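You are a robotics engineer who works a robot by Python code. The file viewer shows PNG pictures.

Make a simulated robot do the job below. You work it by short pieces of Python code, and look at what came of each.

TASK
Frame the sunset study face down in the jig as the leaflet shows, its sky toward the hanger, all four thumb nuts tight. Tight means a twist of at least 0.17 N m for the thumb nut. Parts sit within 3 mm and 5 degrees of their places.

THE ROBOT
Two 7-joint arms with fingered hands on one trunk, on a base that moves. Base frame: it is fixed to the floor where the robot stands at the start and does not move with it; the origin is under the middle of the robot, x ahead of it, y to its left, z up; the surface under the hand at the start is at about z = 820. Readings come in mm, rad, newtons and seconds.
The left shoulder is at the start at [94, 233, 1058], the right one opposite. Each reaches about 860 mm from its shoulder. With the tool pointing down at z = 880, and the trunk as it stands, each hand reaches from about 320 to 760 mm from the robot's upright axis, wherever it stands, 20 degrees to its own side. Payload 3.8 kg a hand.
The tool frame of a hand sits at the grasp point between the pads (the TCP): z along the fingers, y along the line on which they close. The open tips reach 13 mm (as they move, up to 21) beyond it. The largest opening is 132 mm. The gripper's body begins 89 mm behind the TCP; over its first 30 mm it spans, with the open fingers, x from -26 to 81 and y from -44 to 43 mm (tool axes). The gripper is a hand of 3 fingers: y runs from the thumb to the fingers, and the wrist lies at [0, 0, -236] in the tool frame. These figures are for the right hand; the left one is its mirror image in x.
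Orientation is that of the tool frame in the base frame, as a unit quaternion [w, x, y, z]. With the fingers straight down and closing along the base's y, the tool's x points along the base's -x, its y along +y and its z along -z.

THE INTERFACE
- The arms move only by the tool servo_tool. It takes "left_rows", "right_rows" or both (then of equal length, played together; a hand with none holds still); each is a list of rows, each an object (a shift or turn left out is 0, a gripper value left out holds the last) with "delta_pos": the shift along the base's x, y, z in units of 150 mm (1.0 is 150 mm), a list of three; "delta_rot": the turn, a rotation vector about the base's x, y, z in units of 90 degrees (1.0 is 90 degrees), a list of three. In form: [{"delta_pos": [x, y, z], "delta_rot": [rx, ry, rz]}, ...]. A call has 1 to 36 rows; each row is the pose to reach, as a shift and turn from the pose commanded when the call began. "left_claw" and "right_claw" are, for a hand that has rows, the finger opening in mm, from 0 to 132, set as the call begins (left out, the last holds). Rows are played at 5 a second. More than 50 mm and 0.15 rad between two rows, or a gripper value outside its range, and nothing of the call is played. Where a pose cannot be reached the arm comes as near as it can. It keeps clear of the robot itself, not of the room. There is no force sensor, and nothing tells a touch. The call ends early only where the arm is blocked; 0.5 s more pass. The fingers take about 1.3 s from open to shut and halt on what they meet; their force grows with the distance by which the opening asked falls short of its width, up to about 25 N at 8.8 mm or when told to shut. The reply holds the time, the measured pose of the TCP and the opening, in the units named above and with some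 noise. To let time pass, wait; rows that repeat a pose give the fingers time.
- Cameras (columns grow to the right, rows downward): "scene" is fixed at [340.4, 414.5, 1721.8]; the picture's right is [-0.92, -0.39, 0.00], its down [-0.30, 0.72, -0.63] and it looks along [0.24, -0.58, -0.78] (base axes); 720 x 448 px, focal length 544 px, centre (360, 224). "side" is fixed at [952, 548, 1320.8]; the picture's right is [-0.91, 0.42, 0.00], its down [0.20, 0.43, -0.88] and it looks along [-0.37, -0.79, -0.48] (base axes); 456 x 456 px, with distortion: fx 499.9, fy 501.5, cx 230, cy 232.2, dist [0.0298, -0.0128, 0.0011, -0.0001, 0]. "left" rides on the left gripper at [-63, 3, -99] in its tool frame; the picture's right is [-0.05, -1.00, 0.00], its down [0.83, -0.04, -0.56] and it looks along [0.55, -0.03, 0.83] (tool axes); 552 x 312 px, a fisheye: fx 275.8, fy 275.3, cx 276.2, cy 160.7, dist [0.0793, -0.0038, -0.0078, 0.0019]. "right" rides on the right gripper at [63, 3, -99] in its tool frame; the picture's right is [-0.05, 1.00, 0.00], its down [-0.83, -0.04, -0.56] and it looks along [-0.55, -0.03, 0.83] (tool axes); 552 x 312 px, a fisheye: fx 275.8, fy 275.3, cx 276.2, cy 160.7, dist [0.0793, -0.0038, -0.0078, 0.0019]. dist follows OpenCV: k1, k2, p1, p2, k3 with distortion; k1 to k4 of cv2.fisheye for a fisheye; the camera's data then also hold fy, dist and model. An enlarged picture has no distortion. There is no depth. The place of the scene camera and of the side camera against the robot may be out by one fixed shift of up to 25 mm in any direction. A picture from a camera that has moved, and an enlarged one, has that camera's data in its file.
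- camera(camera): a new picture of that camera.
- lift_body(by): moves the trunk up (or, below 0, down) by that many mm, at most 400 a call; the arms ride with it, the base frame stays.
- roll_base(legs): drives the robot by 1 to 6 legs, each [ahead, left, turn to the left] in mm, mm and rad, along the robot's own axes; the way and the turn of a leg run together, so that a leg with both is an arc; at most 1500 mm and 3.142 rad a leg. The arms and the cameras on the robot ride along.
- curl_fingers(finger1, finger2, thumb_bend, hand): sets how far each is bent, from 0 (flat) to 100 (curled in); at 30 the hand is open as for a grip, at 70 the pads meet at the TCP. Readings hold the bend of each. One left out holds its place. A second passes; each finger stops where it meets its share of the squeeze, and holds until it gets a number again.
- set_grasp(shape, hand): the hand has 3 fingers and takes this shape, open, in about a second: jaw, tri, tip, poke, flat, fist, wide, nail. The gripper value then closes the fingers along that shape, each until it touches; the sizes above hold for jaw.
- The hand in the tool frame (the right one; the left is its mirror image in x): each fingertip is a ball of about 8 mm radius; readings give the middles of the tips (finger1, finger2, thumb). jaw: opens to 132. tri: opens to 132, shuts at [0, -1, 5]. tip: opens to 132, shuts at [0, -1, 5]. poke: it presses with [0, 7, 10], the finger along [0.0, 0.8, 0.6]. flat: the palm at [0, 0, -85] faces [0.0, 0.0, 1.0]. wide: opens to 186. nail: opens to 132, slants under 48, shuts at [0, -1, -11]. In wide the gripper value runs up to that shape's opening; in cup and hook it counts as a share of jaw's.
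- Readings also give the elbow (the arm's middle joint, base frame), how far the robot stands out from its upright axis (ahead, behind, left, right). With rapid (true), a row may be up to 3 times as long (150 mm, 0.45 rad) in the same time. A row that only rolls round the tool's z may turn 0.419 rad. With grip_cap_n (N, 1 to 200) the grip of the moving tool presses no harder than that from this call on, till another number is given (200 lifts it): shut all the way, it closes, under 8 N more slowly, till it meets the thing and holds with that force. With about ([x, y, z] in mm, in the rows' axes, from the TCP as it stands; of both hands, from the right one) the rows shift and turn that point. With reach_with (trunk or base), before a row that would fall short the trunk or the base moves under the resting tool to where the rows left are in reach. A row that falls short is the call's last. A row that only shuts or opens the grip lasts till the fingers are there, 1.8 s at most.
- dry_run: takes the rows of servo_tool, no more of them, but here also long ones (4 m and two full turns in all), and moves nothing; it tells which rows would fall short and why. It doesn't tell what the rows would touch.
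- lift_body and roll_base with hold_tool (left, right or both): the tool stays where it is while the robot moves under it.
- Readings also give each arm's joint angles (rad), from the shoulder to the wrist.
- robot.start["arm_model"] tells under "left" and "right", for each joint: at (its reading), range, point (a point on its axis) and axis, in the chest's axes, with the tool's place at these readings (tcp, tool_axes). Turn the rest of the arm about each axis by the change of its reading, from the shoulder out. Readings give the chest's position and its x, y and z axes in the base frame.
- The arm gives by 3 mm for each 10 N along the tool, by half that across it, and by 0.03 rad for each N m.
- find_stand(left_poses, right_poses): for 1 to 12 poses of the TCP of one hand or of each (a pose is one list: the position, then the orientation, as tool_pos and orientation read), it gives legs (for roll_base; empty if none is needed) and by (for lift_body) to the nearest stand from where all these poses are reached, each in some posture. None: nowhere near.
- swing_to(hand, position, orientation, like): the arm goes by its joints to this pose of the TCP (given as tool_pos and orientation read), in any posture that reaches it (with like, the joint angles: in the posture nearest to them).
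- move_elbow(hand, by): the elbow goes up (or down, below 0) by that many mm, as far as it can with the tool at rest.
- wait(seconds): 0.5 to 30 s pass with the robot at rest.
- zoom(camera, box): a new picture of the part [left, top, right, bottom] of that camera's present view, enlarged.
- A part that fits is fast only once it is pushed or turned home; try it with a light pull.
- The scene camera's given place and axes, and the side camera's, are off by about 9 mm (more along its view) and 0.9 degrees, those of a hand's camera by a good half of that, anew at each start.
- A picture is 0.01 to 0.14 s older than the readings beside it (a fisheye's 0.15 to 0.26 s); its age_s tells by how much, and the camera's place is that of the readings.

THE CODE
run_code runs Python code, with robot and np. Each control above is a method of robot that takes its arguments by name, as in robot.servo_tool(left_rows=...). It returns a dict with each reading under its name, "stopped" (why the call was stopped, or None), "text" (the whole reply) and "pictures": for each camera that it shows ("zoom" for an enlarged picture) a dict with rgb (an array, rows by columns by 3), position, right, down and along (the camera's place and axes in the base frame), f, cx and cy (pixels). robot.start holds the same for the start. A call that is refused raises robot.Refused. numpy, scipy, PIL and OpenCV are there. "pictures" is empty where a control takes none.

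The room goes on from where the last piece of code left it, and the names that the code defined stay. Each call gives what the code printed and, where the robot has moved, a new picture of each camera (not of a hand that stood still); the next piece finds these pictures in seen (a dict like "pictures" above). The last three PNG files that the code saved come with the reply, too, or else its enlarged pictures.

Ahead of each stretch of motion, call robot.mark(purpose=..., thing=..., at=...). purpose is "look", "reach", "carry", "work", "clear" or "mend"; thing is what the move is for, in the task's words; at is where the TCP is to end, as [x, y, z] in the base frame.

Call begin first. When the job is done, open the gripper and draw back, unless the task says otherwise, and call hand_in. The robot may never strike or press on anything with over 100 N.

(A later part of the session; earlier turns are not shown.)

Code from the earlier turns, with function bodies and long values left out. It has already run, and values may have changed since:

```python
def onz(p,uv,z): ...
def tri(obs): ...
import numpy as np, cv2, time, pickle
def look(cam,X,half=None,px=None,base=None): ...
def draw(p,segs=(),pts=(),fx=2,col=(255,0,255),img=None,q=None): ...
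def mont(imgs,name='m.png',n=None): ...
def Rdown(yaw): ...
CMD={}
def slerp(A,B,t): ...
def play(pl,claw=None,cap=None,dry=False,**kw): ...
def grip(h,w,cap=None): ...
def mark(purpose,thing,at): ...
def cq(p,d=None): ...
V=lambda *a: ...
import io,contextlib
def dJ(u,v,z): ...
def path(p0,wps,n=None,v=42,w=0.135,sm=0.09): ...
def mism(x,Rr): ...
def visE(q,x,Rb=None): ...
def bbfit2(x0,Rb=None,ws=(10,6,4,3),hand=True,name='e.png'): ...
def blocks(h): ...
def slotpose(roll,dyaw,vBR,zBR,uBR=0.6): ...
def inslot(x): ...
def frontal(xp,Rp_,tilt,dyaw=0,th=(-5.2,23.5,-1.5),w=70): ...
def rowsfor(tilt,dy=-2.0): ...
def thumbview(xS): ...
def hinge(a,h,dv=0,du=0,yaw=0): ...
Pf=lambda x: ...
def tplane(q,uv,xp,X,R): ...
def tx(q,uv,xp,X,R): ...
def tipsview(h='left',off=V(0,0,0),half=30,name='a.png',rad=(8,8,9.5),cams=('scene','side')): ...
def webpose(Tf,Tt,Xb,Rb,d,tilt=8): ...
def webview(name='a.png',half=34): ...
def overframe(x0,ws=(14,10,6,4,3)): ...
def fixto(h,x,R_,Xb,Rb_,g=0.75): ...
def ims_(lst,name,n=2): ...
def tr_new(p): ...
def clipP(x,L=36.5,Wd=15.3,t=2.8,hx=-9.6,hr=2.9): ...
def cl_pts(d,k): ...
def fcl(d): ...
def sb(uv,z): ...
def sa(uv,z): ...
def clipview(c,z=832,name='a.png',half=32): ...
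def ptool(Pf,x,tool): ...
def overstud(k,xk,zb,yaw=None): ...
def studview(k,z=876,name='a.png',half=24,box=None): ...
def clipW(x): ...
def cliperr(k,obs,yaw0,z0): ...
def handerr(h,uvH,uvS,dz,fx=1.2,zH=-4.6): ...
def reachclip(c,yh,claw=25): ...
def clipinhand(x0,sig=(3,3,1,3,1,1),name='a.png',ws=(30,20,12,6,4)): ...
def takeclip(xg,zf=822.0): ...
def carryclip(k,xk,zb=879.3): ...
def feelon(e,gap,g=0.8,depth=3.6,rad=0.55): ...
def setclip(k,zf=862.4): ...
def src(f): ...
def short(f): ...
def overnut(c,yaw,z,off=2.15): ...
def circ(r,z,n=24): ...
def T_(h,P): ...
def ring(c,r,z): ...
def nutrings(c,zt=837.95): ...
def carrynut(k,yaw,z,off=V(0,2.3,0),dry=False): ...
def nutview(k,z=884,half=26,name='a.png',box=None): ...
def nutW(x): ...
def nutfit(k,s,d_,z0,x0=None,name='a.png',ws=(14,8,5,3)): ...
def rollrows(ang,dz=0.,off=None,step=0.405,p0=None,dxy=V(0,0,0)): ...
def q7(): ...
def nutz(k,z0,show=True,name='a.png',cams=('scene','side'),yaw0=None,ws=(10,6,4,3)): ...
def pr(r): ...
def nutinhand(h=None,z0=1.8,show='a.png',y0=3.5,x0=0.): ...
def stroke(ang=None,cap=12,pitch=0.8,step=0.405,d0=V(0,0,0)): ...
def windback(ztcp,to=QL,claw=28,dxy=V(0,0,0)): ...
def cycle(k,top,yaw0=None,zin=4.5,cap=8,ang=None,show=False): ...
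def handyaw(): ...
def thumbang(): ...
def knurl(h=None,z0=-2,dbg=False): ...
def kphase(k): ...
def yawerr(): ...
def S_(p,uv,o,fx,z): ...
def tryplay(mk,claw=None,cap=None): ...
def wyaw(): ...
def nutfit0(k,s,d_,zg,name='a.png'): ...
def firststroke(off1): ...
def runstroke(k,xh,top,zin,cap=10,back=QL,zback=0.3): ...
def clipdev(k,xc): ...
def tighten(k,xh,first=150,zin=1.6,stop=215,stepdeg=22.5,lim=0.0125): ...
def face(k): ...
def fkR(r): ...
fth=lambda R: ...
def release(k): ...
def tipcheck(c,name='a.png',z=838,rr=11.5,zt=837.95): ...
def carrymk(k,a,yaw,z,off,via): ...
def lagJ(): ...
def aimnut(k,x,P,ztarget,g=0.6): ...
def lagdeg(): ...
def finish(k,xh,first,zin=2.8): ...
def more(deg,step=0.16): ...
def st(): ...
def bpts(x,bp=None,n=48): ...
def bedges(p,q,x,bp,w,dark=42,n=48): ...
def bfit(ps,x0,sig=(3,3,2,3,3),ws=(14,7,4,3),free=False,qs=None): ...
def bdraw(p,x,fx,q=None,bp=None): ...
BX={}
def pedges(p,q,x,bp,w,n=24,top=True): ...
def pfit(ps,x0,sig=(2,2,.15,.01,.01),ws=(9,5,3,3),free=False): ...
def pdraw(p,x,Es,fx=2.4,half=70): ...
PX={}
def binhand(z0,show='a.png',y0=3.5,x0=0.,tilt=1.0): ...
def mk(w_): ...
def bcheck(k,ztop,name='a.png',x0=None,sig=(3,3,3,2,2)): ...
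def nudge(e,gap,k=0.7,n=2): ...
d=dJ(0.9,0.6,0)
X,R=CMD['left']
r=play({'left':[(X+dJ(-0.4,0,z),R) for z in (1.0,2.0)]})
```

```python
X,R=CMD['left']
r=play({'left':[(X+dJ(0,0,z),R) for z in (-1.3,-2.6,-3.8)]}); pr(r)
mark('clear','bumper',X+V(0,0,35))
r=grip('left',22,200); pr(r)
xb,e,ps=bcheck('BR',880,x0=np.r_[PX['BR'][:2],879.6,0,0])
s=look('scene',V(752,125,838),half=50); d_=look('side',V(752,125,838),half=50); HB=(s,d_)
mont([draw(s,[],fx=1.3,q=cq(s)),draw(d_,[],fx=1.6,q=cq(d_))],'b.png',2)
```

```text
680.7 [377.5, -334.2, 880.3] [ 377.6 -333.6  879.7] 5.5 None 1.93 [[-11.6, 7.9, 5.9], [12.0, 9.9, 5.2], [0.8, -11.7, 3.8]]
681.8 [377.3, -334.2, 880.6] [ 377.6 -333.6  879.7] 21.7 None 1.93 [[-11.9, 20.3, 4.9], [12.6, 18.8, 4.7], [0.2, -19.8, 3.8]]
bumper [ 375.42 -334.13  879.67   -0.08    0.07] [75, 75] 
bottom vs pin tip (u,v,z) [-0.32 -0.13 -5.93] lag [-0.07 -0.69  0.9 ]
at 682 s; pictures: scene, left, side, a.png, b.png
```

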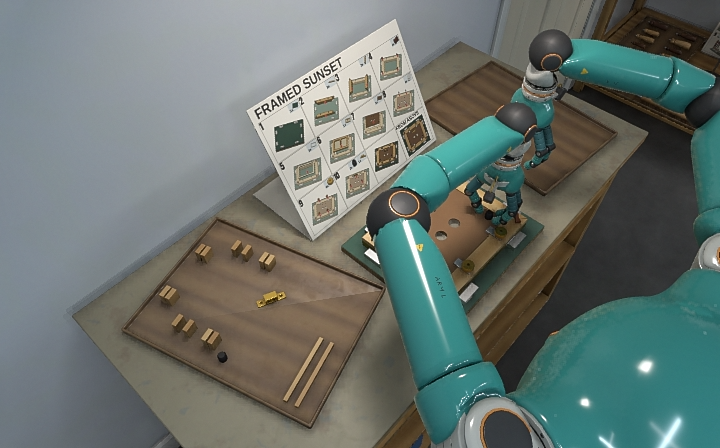

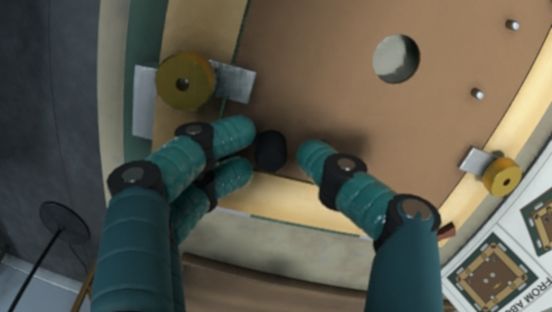

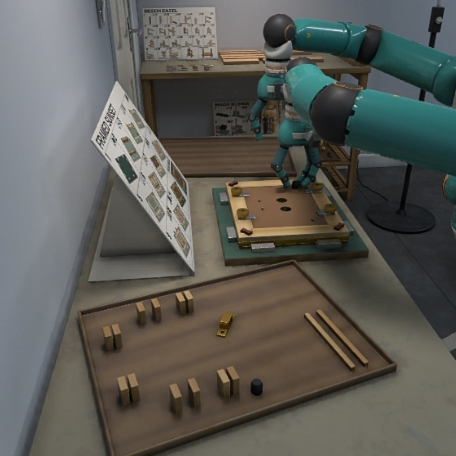

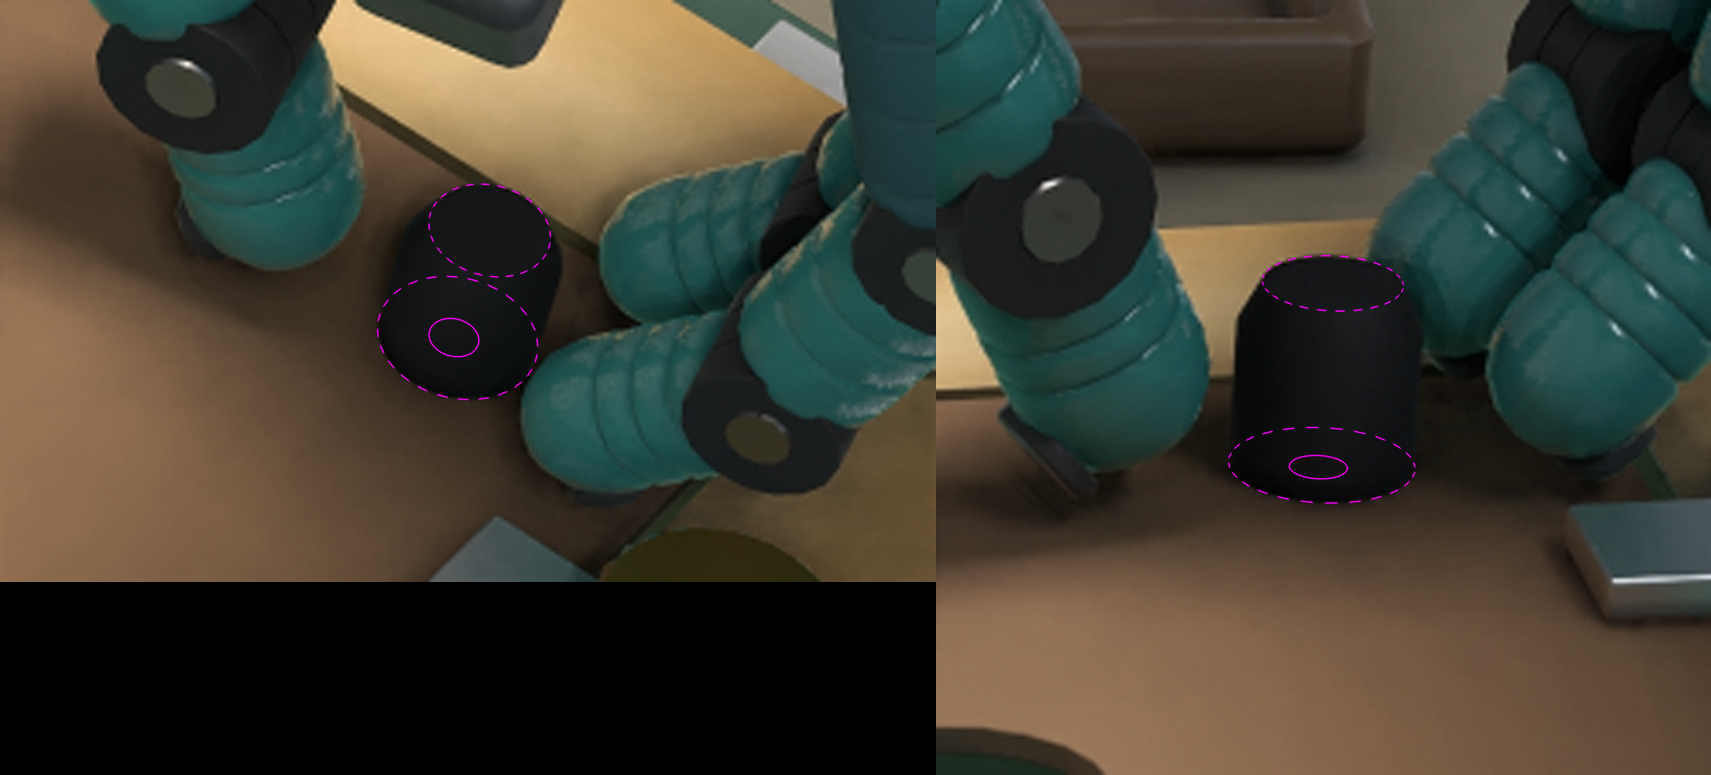

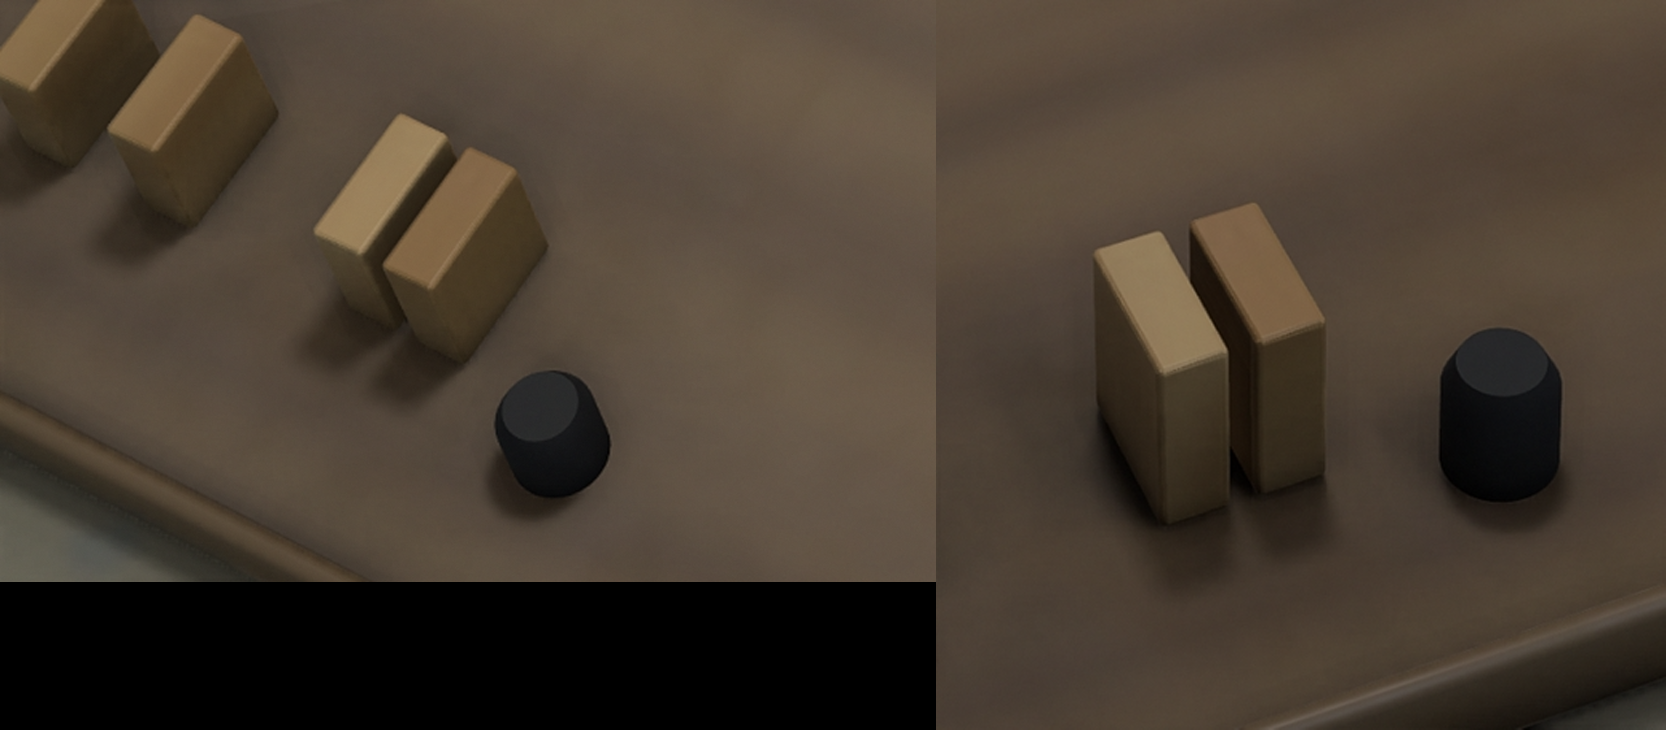

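```python
qs_,qd_=cq(HB[0]),cq(HB[1])
for a,b in [((432,290),(1324,321)),((517,168),(1257,203))]:
    t=tri([(qs_,np.array(a)/1.3),(qd_,(np.array(b)-(936,0))/1.6)]); print(t)
for a in [(0,392),(365,580)]: print(onz(qs_,np.array(a)/1.3,833.8))
for b in [(1270,728),(1665,590)]: print(onz(qd_,(np.array(b)-(936,0))/1.6,833.8))
x,bp,Es=bfit(HB,BX['b1'],sig=(3,3,2,.1,.1)); BX['b1']=x
X,R=CMD['left']
for yaw in (135,140,150):
    T=overnut(BX['b1'],yaw,840,off=3.0)
    rows=path((X,R),[(X+V(0,0,40),R),(T[0]+V(0,0,50),T[1]),T])
    with contextlib.redirect_stdout(io.StringIO()): rr=play({'left':rows},dry=True)
    print(yaw,len(rows),rr['text'][:400])
```

```text
(array([751.59, 131.34, 851.2 ]), [0.27737720421053585, 0.27737720421039896])
(array([750.3 , 108.08, 851.37]), [0.17322658865597174, 0.17322658865583643])
[813.51 168.41 833.8 ]
[741.89 172.39 833.8 ]
[779.87 172.96 833.8 ]
[725.8  175.29 833.8 ]
bumper [729.33 138.4  840.83   0.05  -0.04] [81, 88] 
135 19 every row is in reach
left fingertips at the last pose, as now bent (base frame): [[708.0, 135.0, 836.0], [726.0, 118.0, 836.0], [745.0, 154.0, 837.0]]
140 19 every row is in reach
left fingertips at the last pose, as now bent (base frame): [[709.0, 133.0, 836.0], [728.0, 118.0, 836.0], [744.0, 156.0, 837.0]]
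150 19 every row is in reach
left fingertips at the last pose, as now bent (base frame): [[710.0, 129.0, 836.0], [731.0, 118.0, 836.0], [740.0, 158.0, 837.0]]
at 682 s; pictures: scene, side
```

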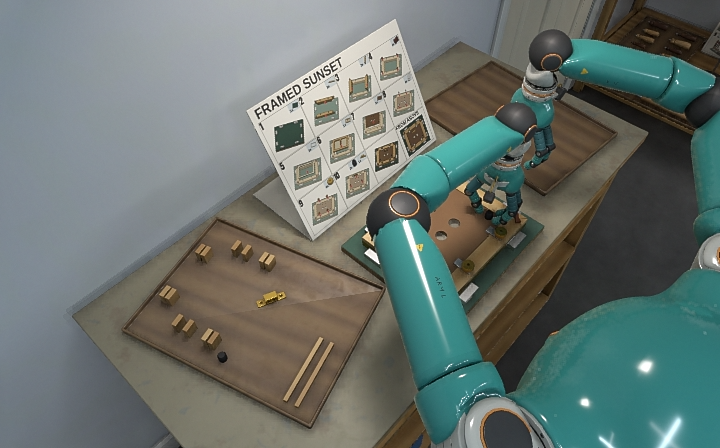

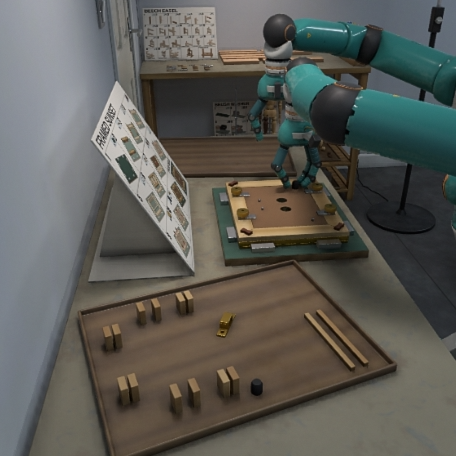

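```python
X,R=CMD['left']
T=overnut(BX['b1'],130,843,off=3.0); T=(T[0]+V(-1.0,0.3,0),T[1])
mark('reach','bumper',T[0]-V(0,0,3.5))
def mk(w_):
    S=(X+V(0,0,12),R)
    wp=[(X+dJ(2,6,38),R),(T[0]+V(-28,-34,62),T[1]),(T[0]+V(0,0,34),T[1]),(T[0]+V(0,0,6),T[1])]
    rows=path(S,wp); return [(X+V(0,0,4),R),S]+path(S,wp,n=len(rows)+1)+[(T[0]+V(0,0,2),T[1]),T]
r=tryplay(mk,24); pr(r)
s,d_,tw=tipcheck(BX['b1'],'a.png',z=836,rr=6,zt=840.8)
xt=binhand(3.0,show='b.png',tilt=0.1)
print(lagJ(), tw-np.r_[BX['b1'][:2],823.8])
```

```text
rows 23 w 0.3
686.8 [731.2, 140.7, 844.3] [730.6 140.6 843. ] 22.7 None 1.689 [[-11.9, 20.3, 4.9], [12.2, 20.0, 5.2], [0.0, -20.3, 4.0]]
[[708.  136.8 839.4]
 [723.7 118.5 839.2]
 [746.8 153.7 840.3]]
in hand [1.66 6.63 2.79] tilt [-0. -0.] 69
[0.51 0.26 1.3 ] [[-21.33  -1.63  15.59]
 [ -5.63 -19.91  15.35]
 [ 17.44  15.32  16.48]]
at 687 s; pictures: scene, left, side, a.png, b.png
```

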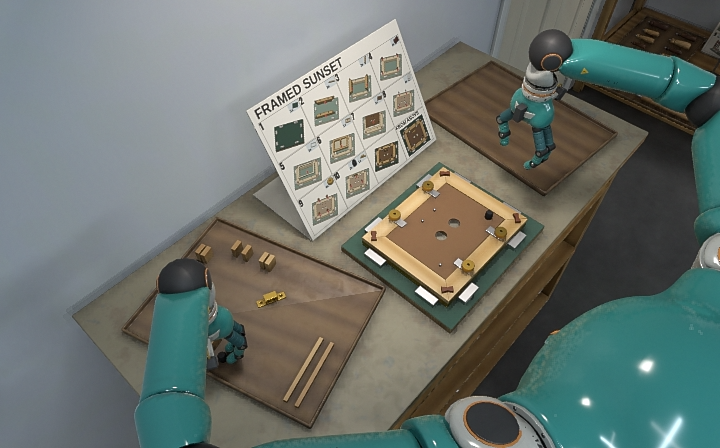

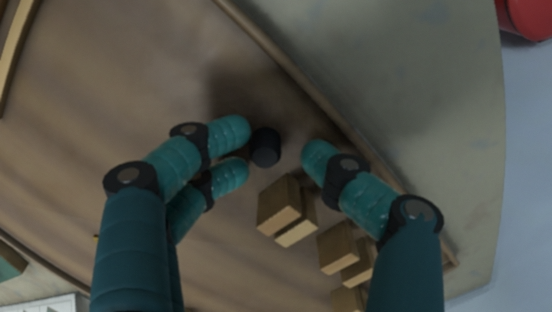

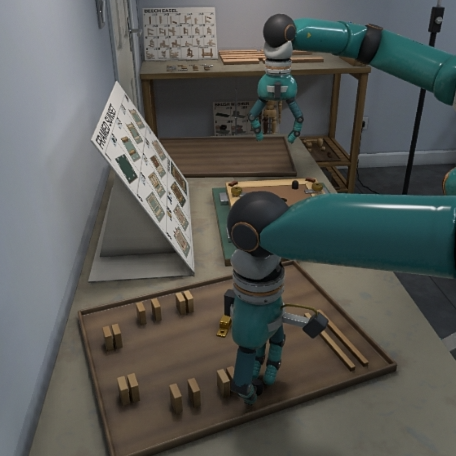

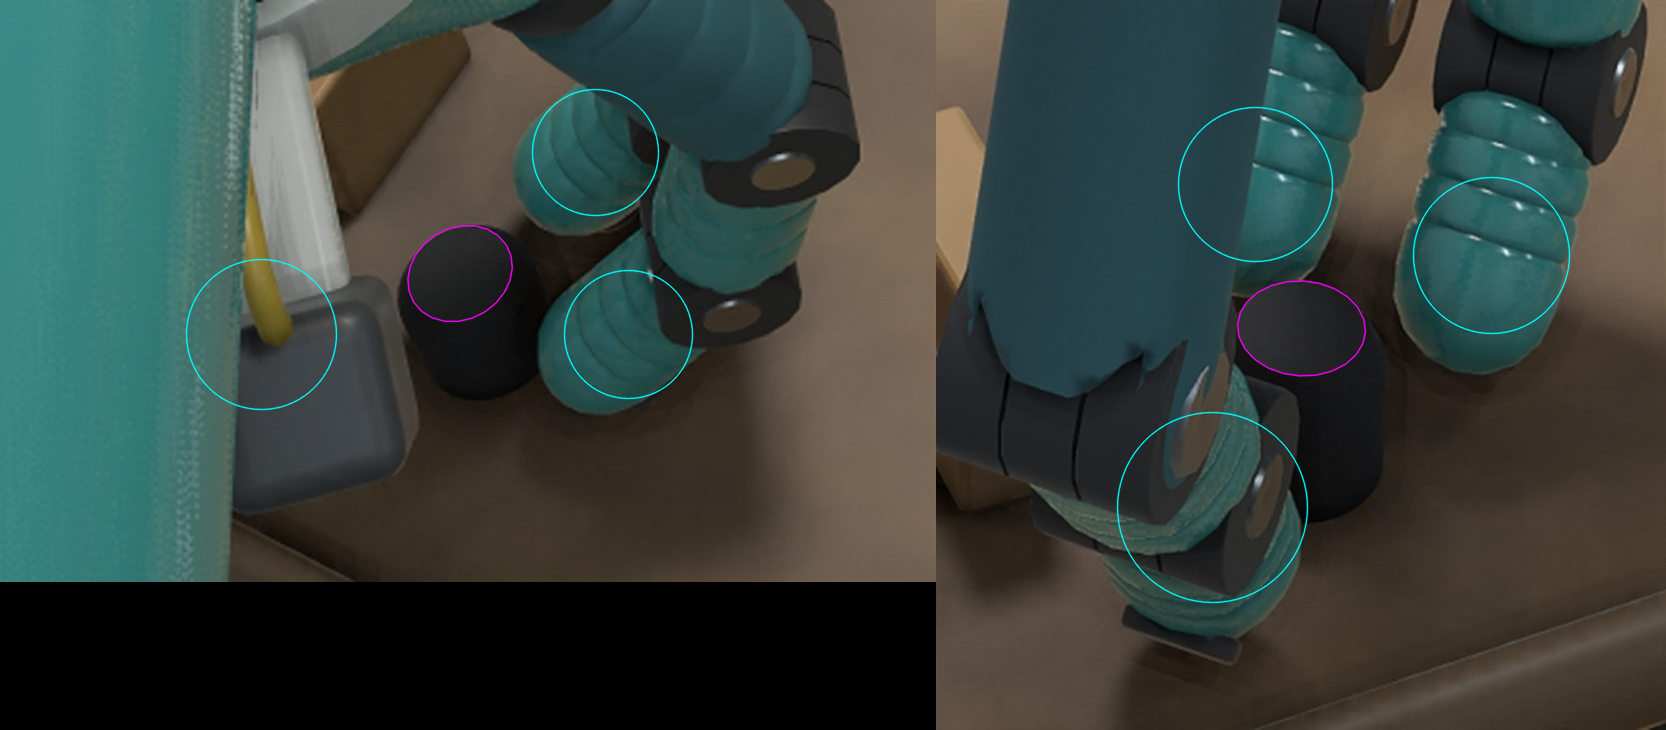

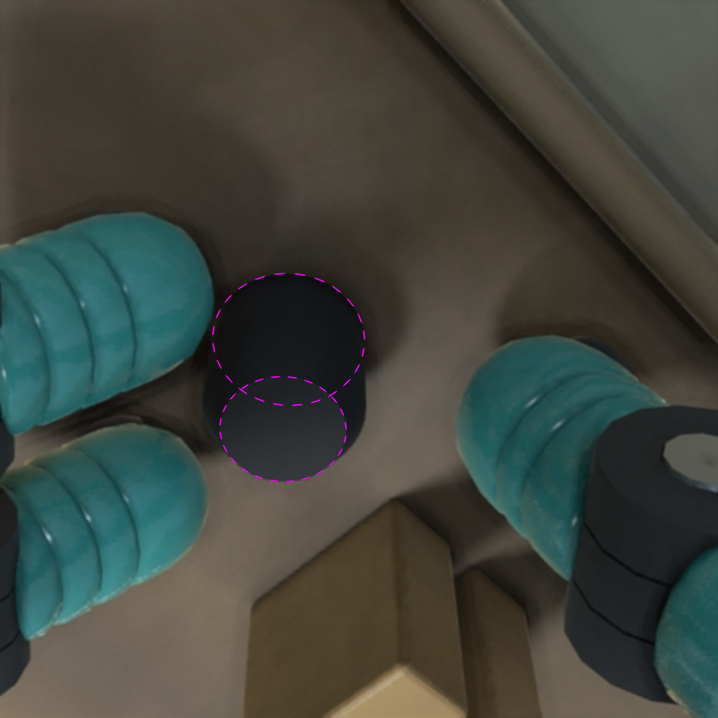

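```python
X,R=CMD['left']
X1=X+R@V(0.5,3.2,0)+V(0,0,-3.2)
r=play({'left':[(X+(X1-X)*0.6,R),(X1,R)]}); 
r=grip('left',0,12); pr(r)
s=look('scene',V(729,138,834),half=36); d_=look('side',V(729,138,834),half=36)
x,bp,Es=bfit([s,d_],BX['b1'],sig=(3,3,.3,3,3))
xt=binhand(-1.0,show='b.png',tilt=0.5)
mont([bdraw(s,x,1.3),bdraw(d_,x,1.6)],'a.png',2)
k='BL'; c=PX[k][:3]; ps=[look('scene',c,half=14)]
x,bp,Es=pfit(ps,PX[k],sig=(2,2,.05,.01,.01)); PX[k]=x
```

```text
689.0 [728.7, 138.4, 840.4] [728.5 138.2 839.8] 5.7 None 1.705 [[-11.6, 10.4, 5.2], [11.6, 11.7, 5.7], [-0.9, -10.7, 4.5]]
bumper [727.16 136.96 841.41   2.85  -1.85] [56, 35] 
in hand [ 1.61  4.84 -1.66] tilt [ 1.9 -1. ] 49
pin [-47.36  80.78 868.6 ] [36]
at 689 s; pictures: scene, left, side, b.png, a.png
```

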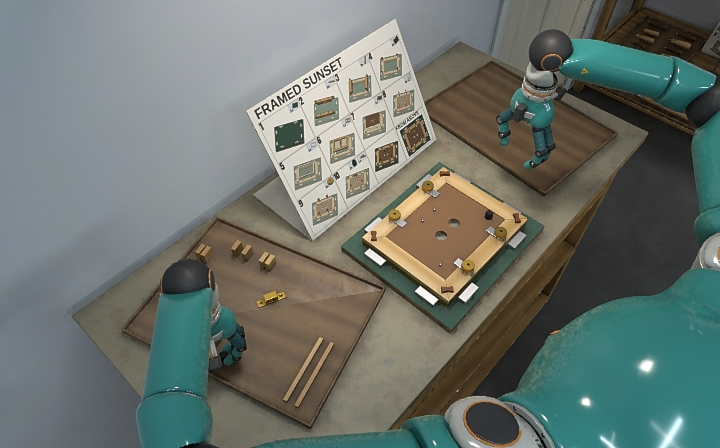

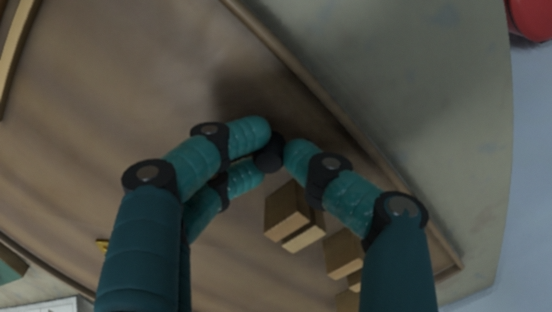

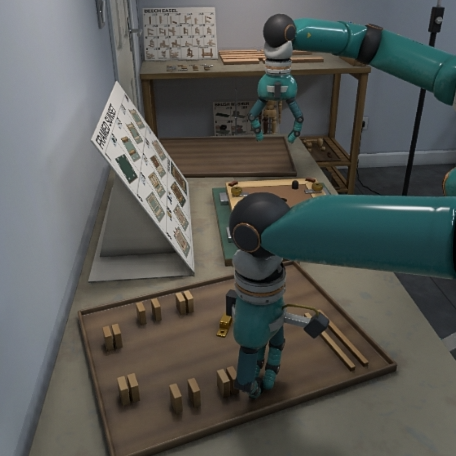

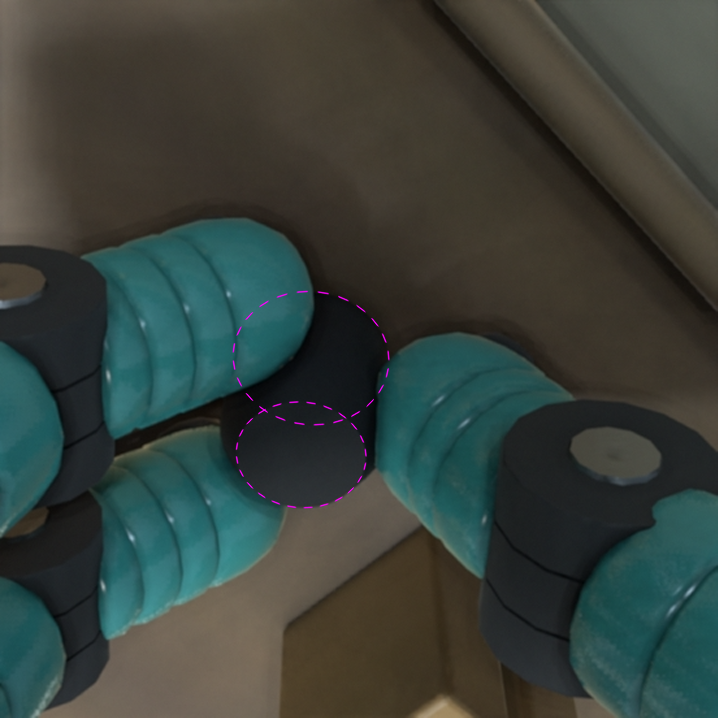

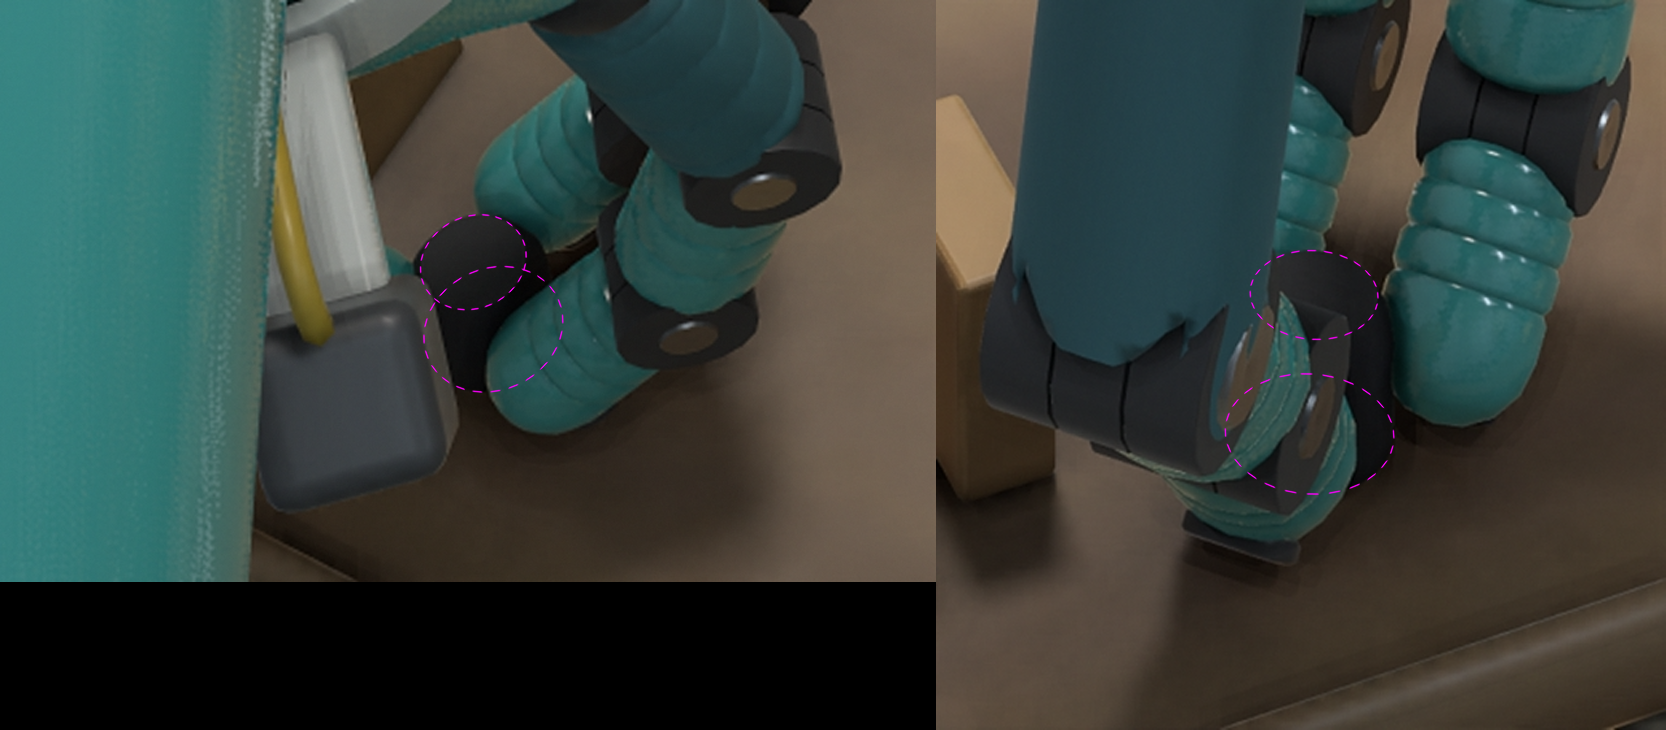

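```python
X,R=CMD['left']
Rn=Rdown(62); offb=V(1.0,2.6,0)
T=(np.r_[PX['BL'][:2],887.2]-Rn@offb,Rn)
mark('carry','bumper',T[0]+V(0,0,-9))
def mk(w_):
    S=(X+V(-0.5,0,12),R)
    wp=[(X+V(-4,-1,45),R),(T[0]+dJ(14,40,0)+V(0,0,26),slerp(R,Rn,0.95)),(T[0]+V(0,0,12),Rn),(T[0]+V(0,0,2),Rn)]
    rows=path(S,wp); return [(X+V(0,0,4),R),S]+path(S,wp,n=len(rows)+1)+[T]
r=tryplay(mk); pr(r)
xb,e,ps=bcheck('BL',888.5)
```

```text
rows 18 w 0.3
693.0 [433.0, -180.6, 886.5] [ 433.1 -179.6  887.2] 4.9 None 1.689 [[-12.0, 9.4, 5.0], [12.1, 11.6, 5.3], [-0.9, -10.7, 4.5]]
bumper [ 429.63 -178.48  887.65   -0.08   -2.22] [60, 56] 
bottom vs pin tip (u,v,z) [-0.24  0.68  2.06] lag [ 0.3 -1.  -0.7]
at 693 s; pictures: scene, left, side, a.png
```

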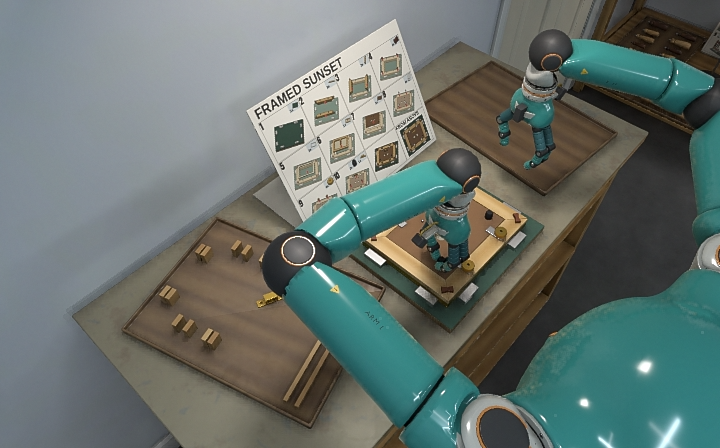

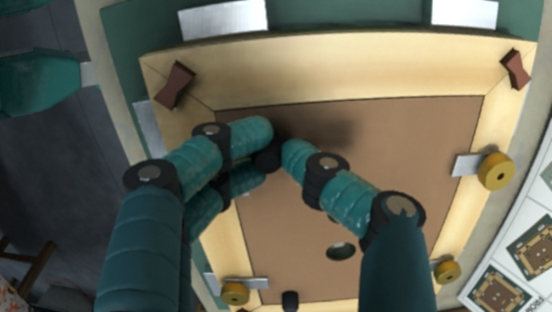

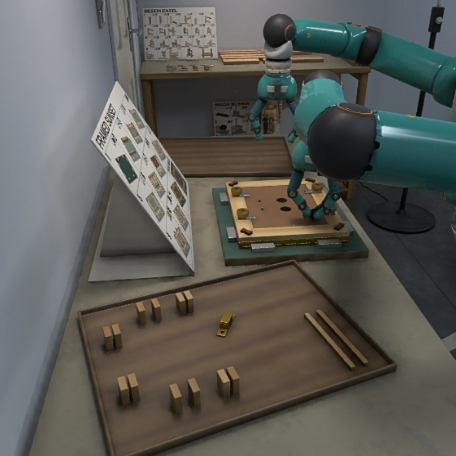

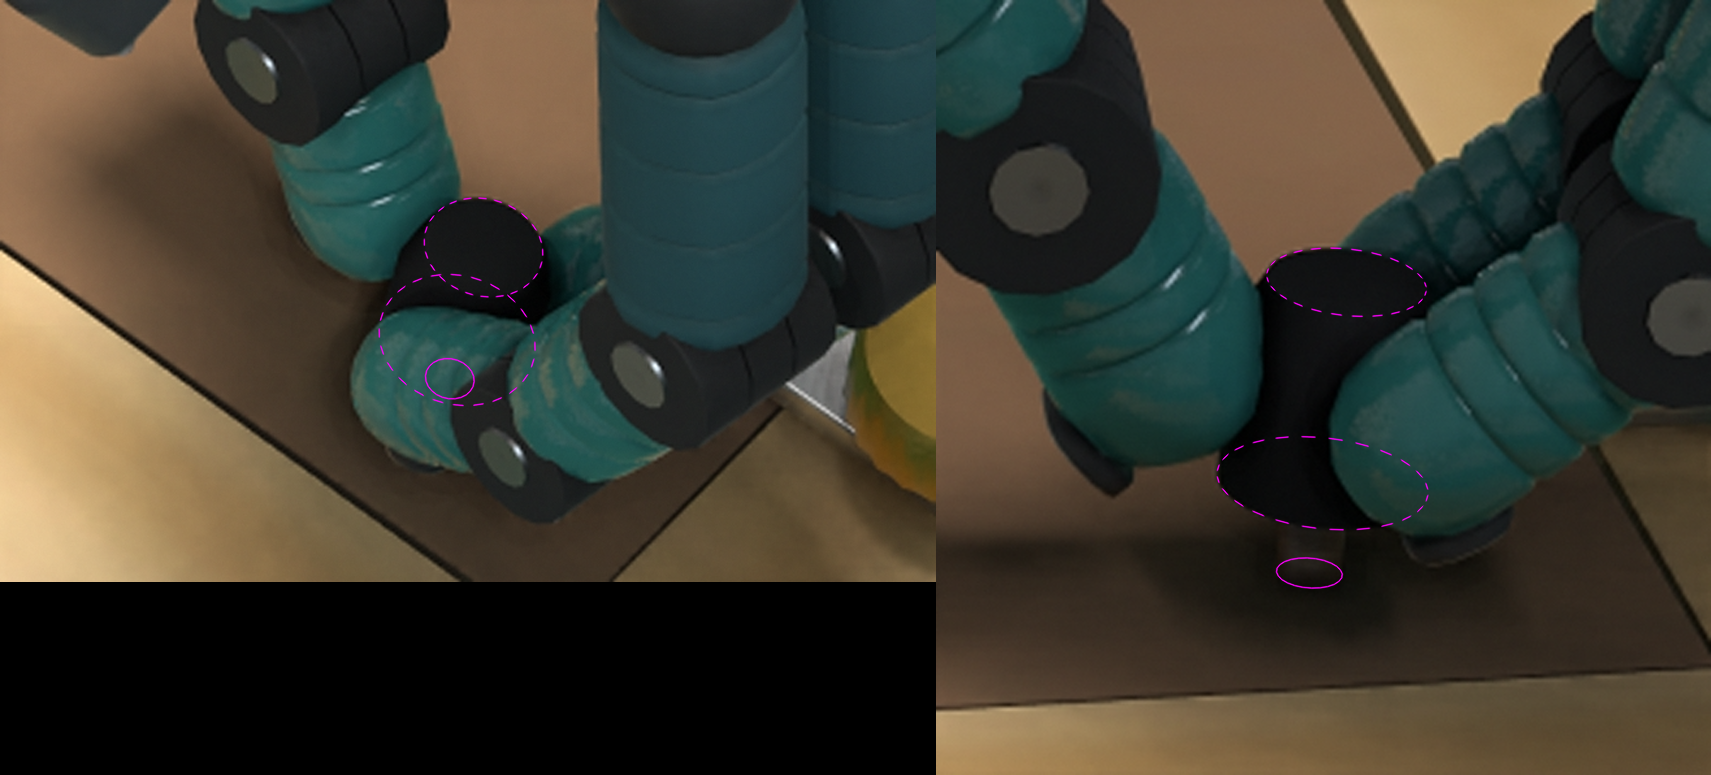

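```python
X,R=CMD['left']
d=dJ(0.3,-0.8,0)
r=play({'left':[(X+d+V(0,0,-z),R) for z in (0.8,2.2,3.7,5.2)]}); pr(r)
xb,e,ps=bcheck('BL',883,x0=np.r_[PX['BL'][:2],882.8,0,-2])
```

```text
694.1 [433.2, -181.8, 883.5] [ 433.1 -180.4  882. ] 4.9 None 1.691 [[-12.0, 9.4, 5.0], [12.1, 11.6, 5.3], [-0.9, -10.7, 4.5]]
bumper [ 429.42 -179.36  882.83    0.07   -2.09] [62, 46] 
bottom vs pin tip (u,v,z) [-0.19 -0.2  -2.76] lag [ 0.6  -1.26  1.5 ]
at 694 s; pictures: scene, left, side, a.png
```

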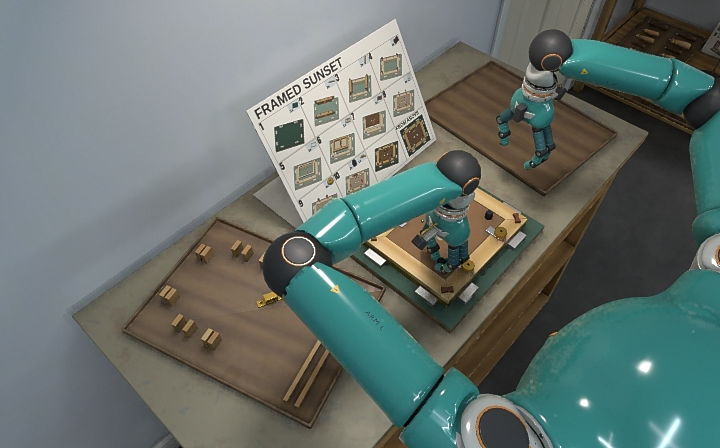

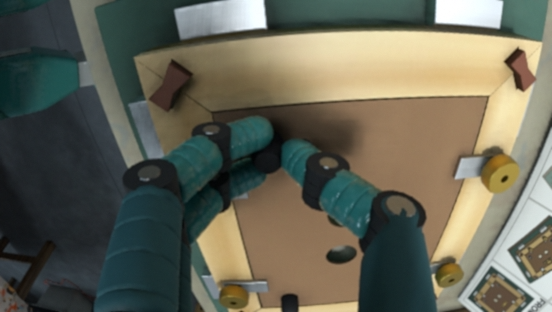

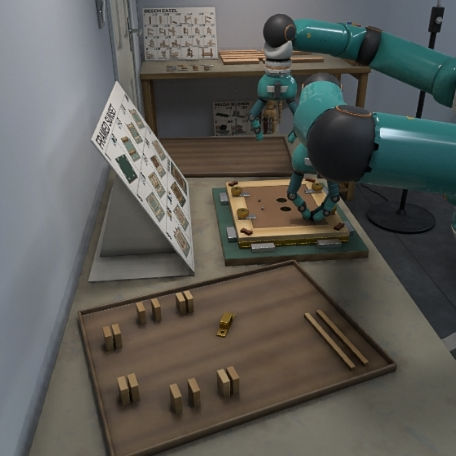

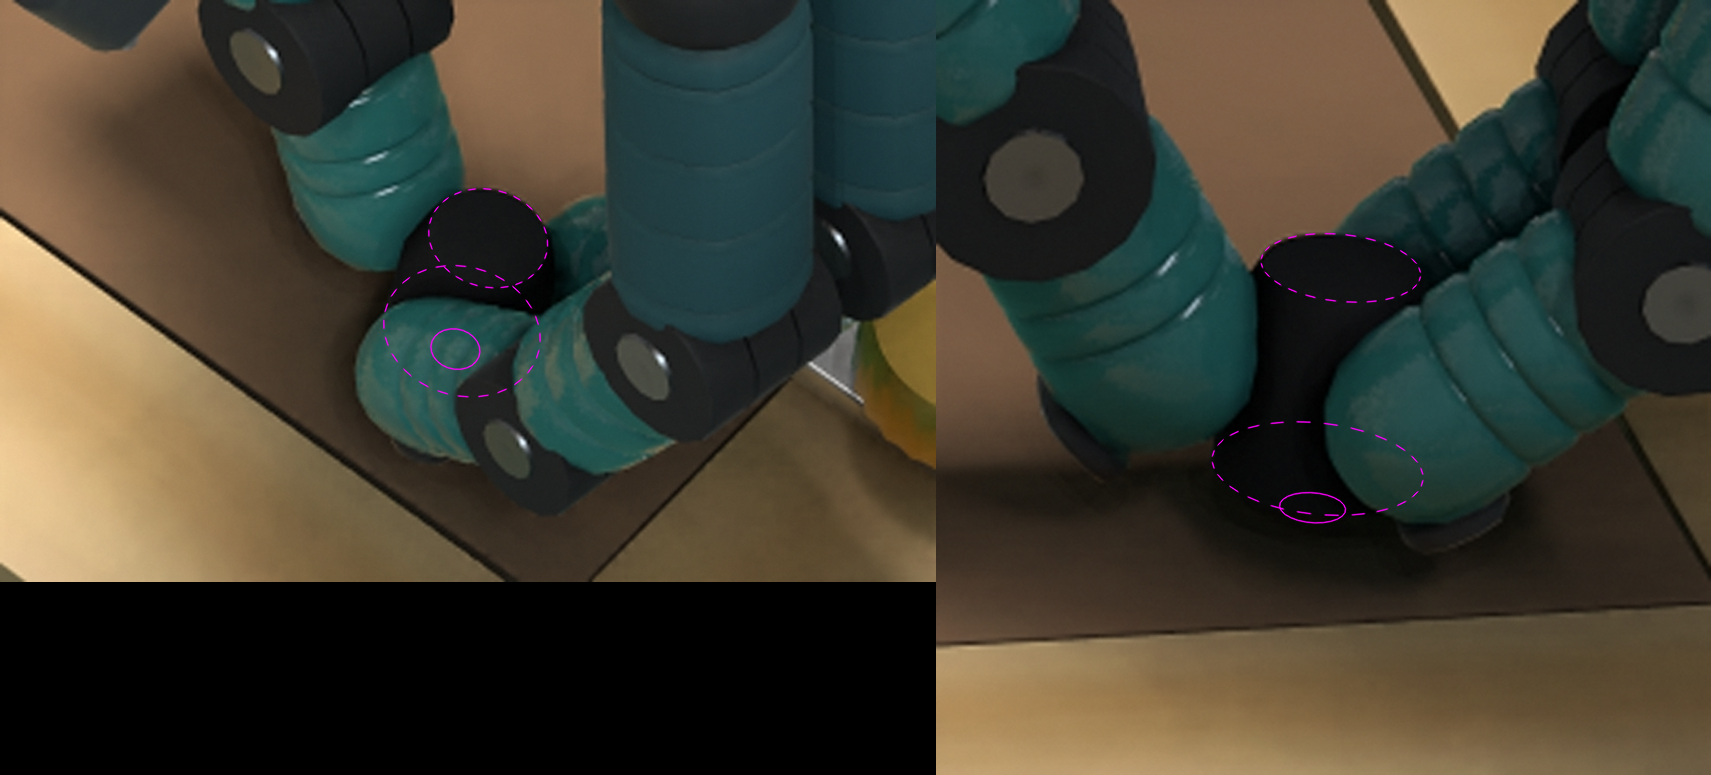

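```python
X,R=CMD['left']
mark('work','bumper',X+V(0,0,-4))
d=dJ(0.7,0.4,0)
r=play({'left':[(X+d*t+V(0,0,-z),R) for t,z in ((0.6,1.6),(1,3.3),(1,4.8),(1,6.0))]}); pr(r)
xb,e,ps=bcheck('BL',880,x0=np.r_[PX['BL'][:2],879.7,0,0])
```

```text
695.3 [434.3, -181.7, 879.0] [ 433.9 -180.3  876. ] 4.8 None 1.691 [[-12.0, 9.4, 5.0], [12.1, 11.6, 5.3], [-0.9, -10.7, 4.5]]
bumper [ 430.39 -179.25  879.6    -0.21   -0.02] [61, 47] 
bottom vs pin tip (u,v,z) [ 0.13 -0.05 -6.  ] lag [ 0.9 -1.2  3. ]
at 695 s; pictures: scene, left, side, a.png
```

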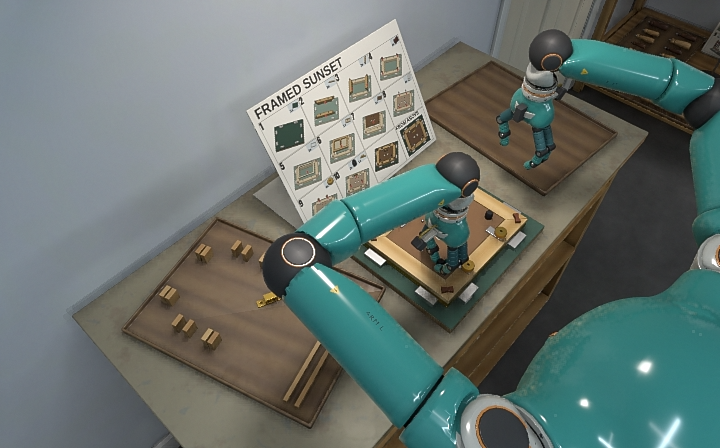

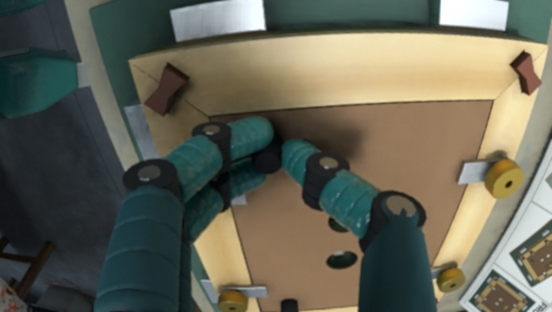

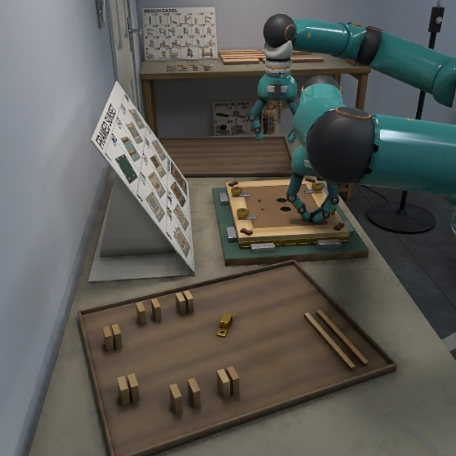

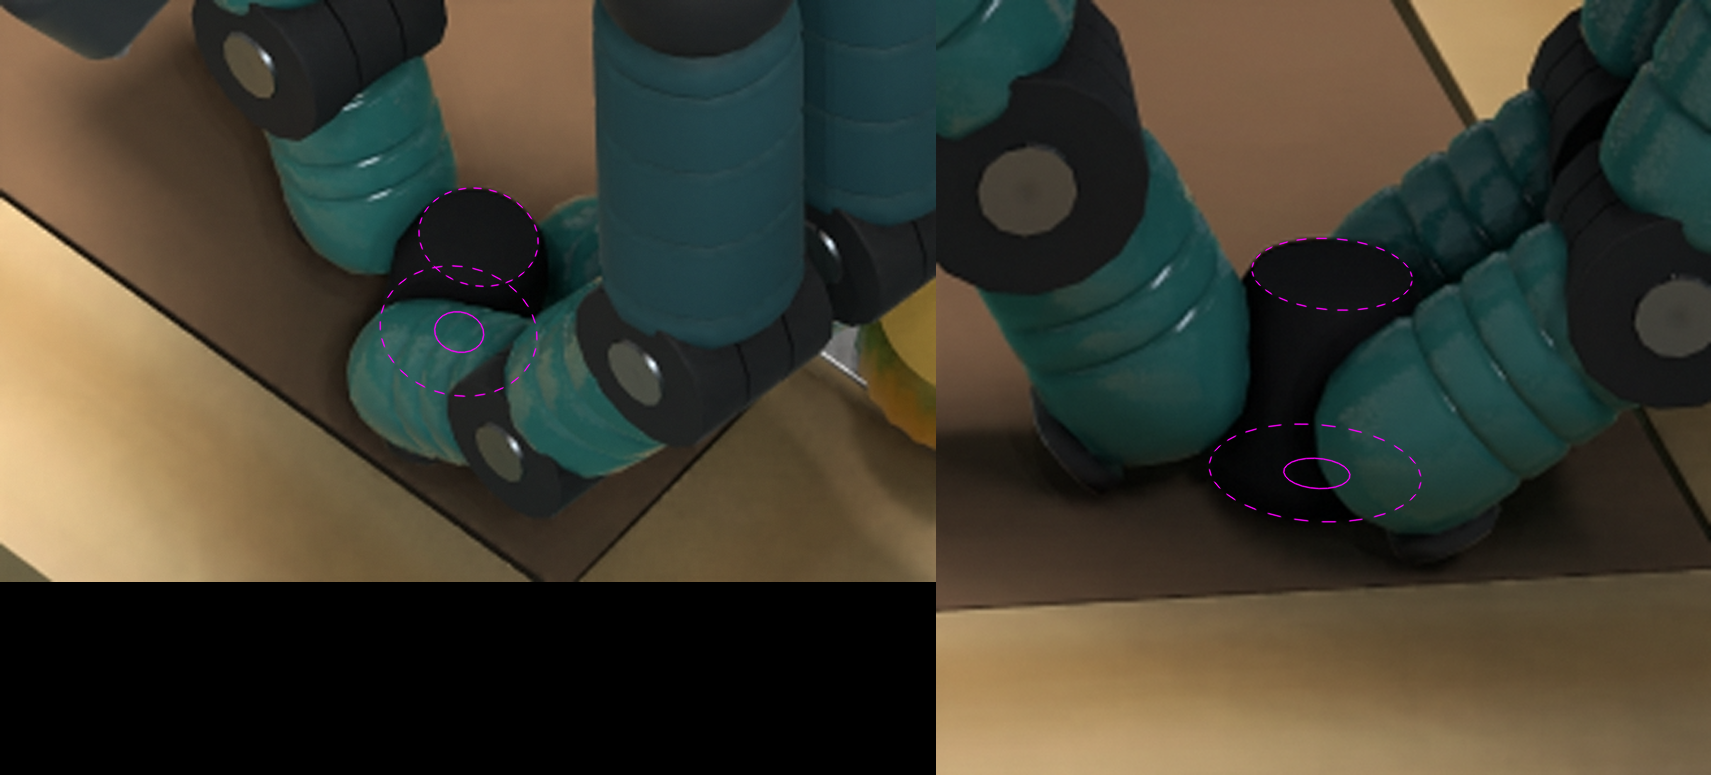

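```python
X,R=CMD['left']
r=play({'left':[(X+V(0,0,z),R) for z in (2.2,4.3)]}); pr(r)
xb,e,ps=bcheck('BL',880,x0=np.r_[PX['BL'][:2],880,0,0])
```

```text
695.9 [433.6, -181.7, 880.3] [ 433.9 -180.3  880.3] 4.8 None 1.689 [[-12.0, 9.4, 5.0], [12.1, 11.6, 5.3], [-0.9, -10.7, 4.5]]
bumper [ 430.27 -179.27  879.94   -0.12   -0.03] [60, 47] 
bottom vs pin tip (u,v,z) [ 0.03 -0.09 -5.66] lag [ 0.24 -1.43  0.  ]
at 696 s; pictures: scene, side, a.png
```

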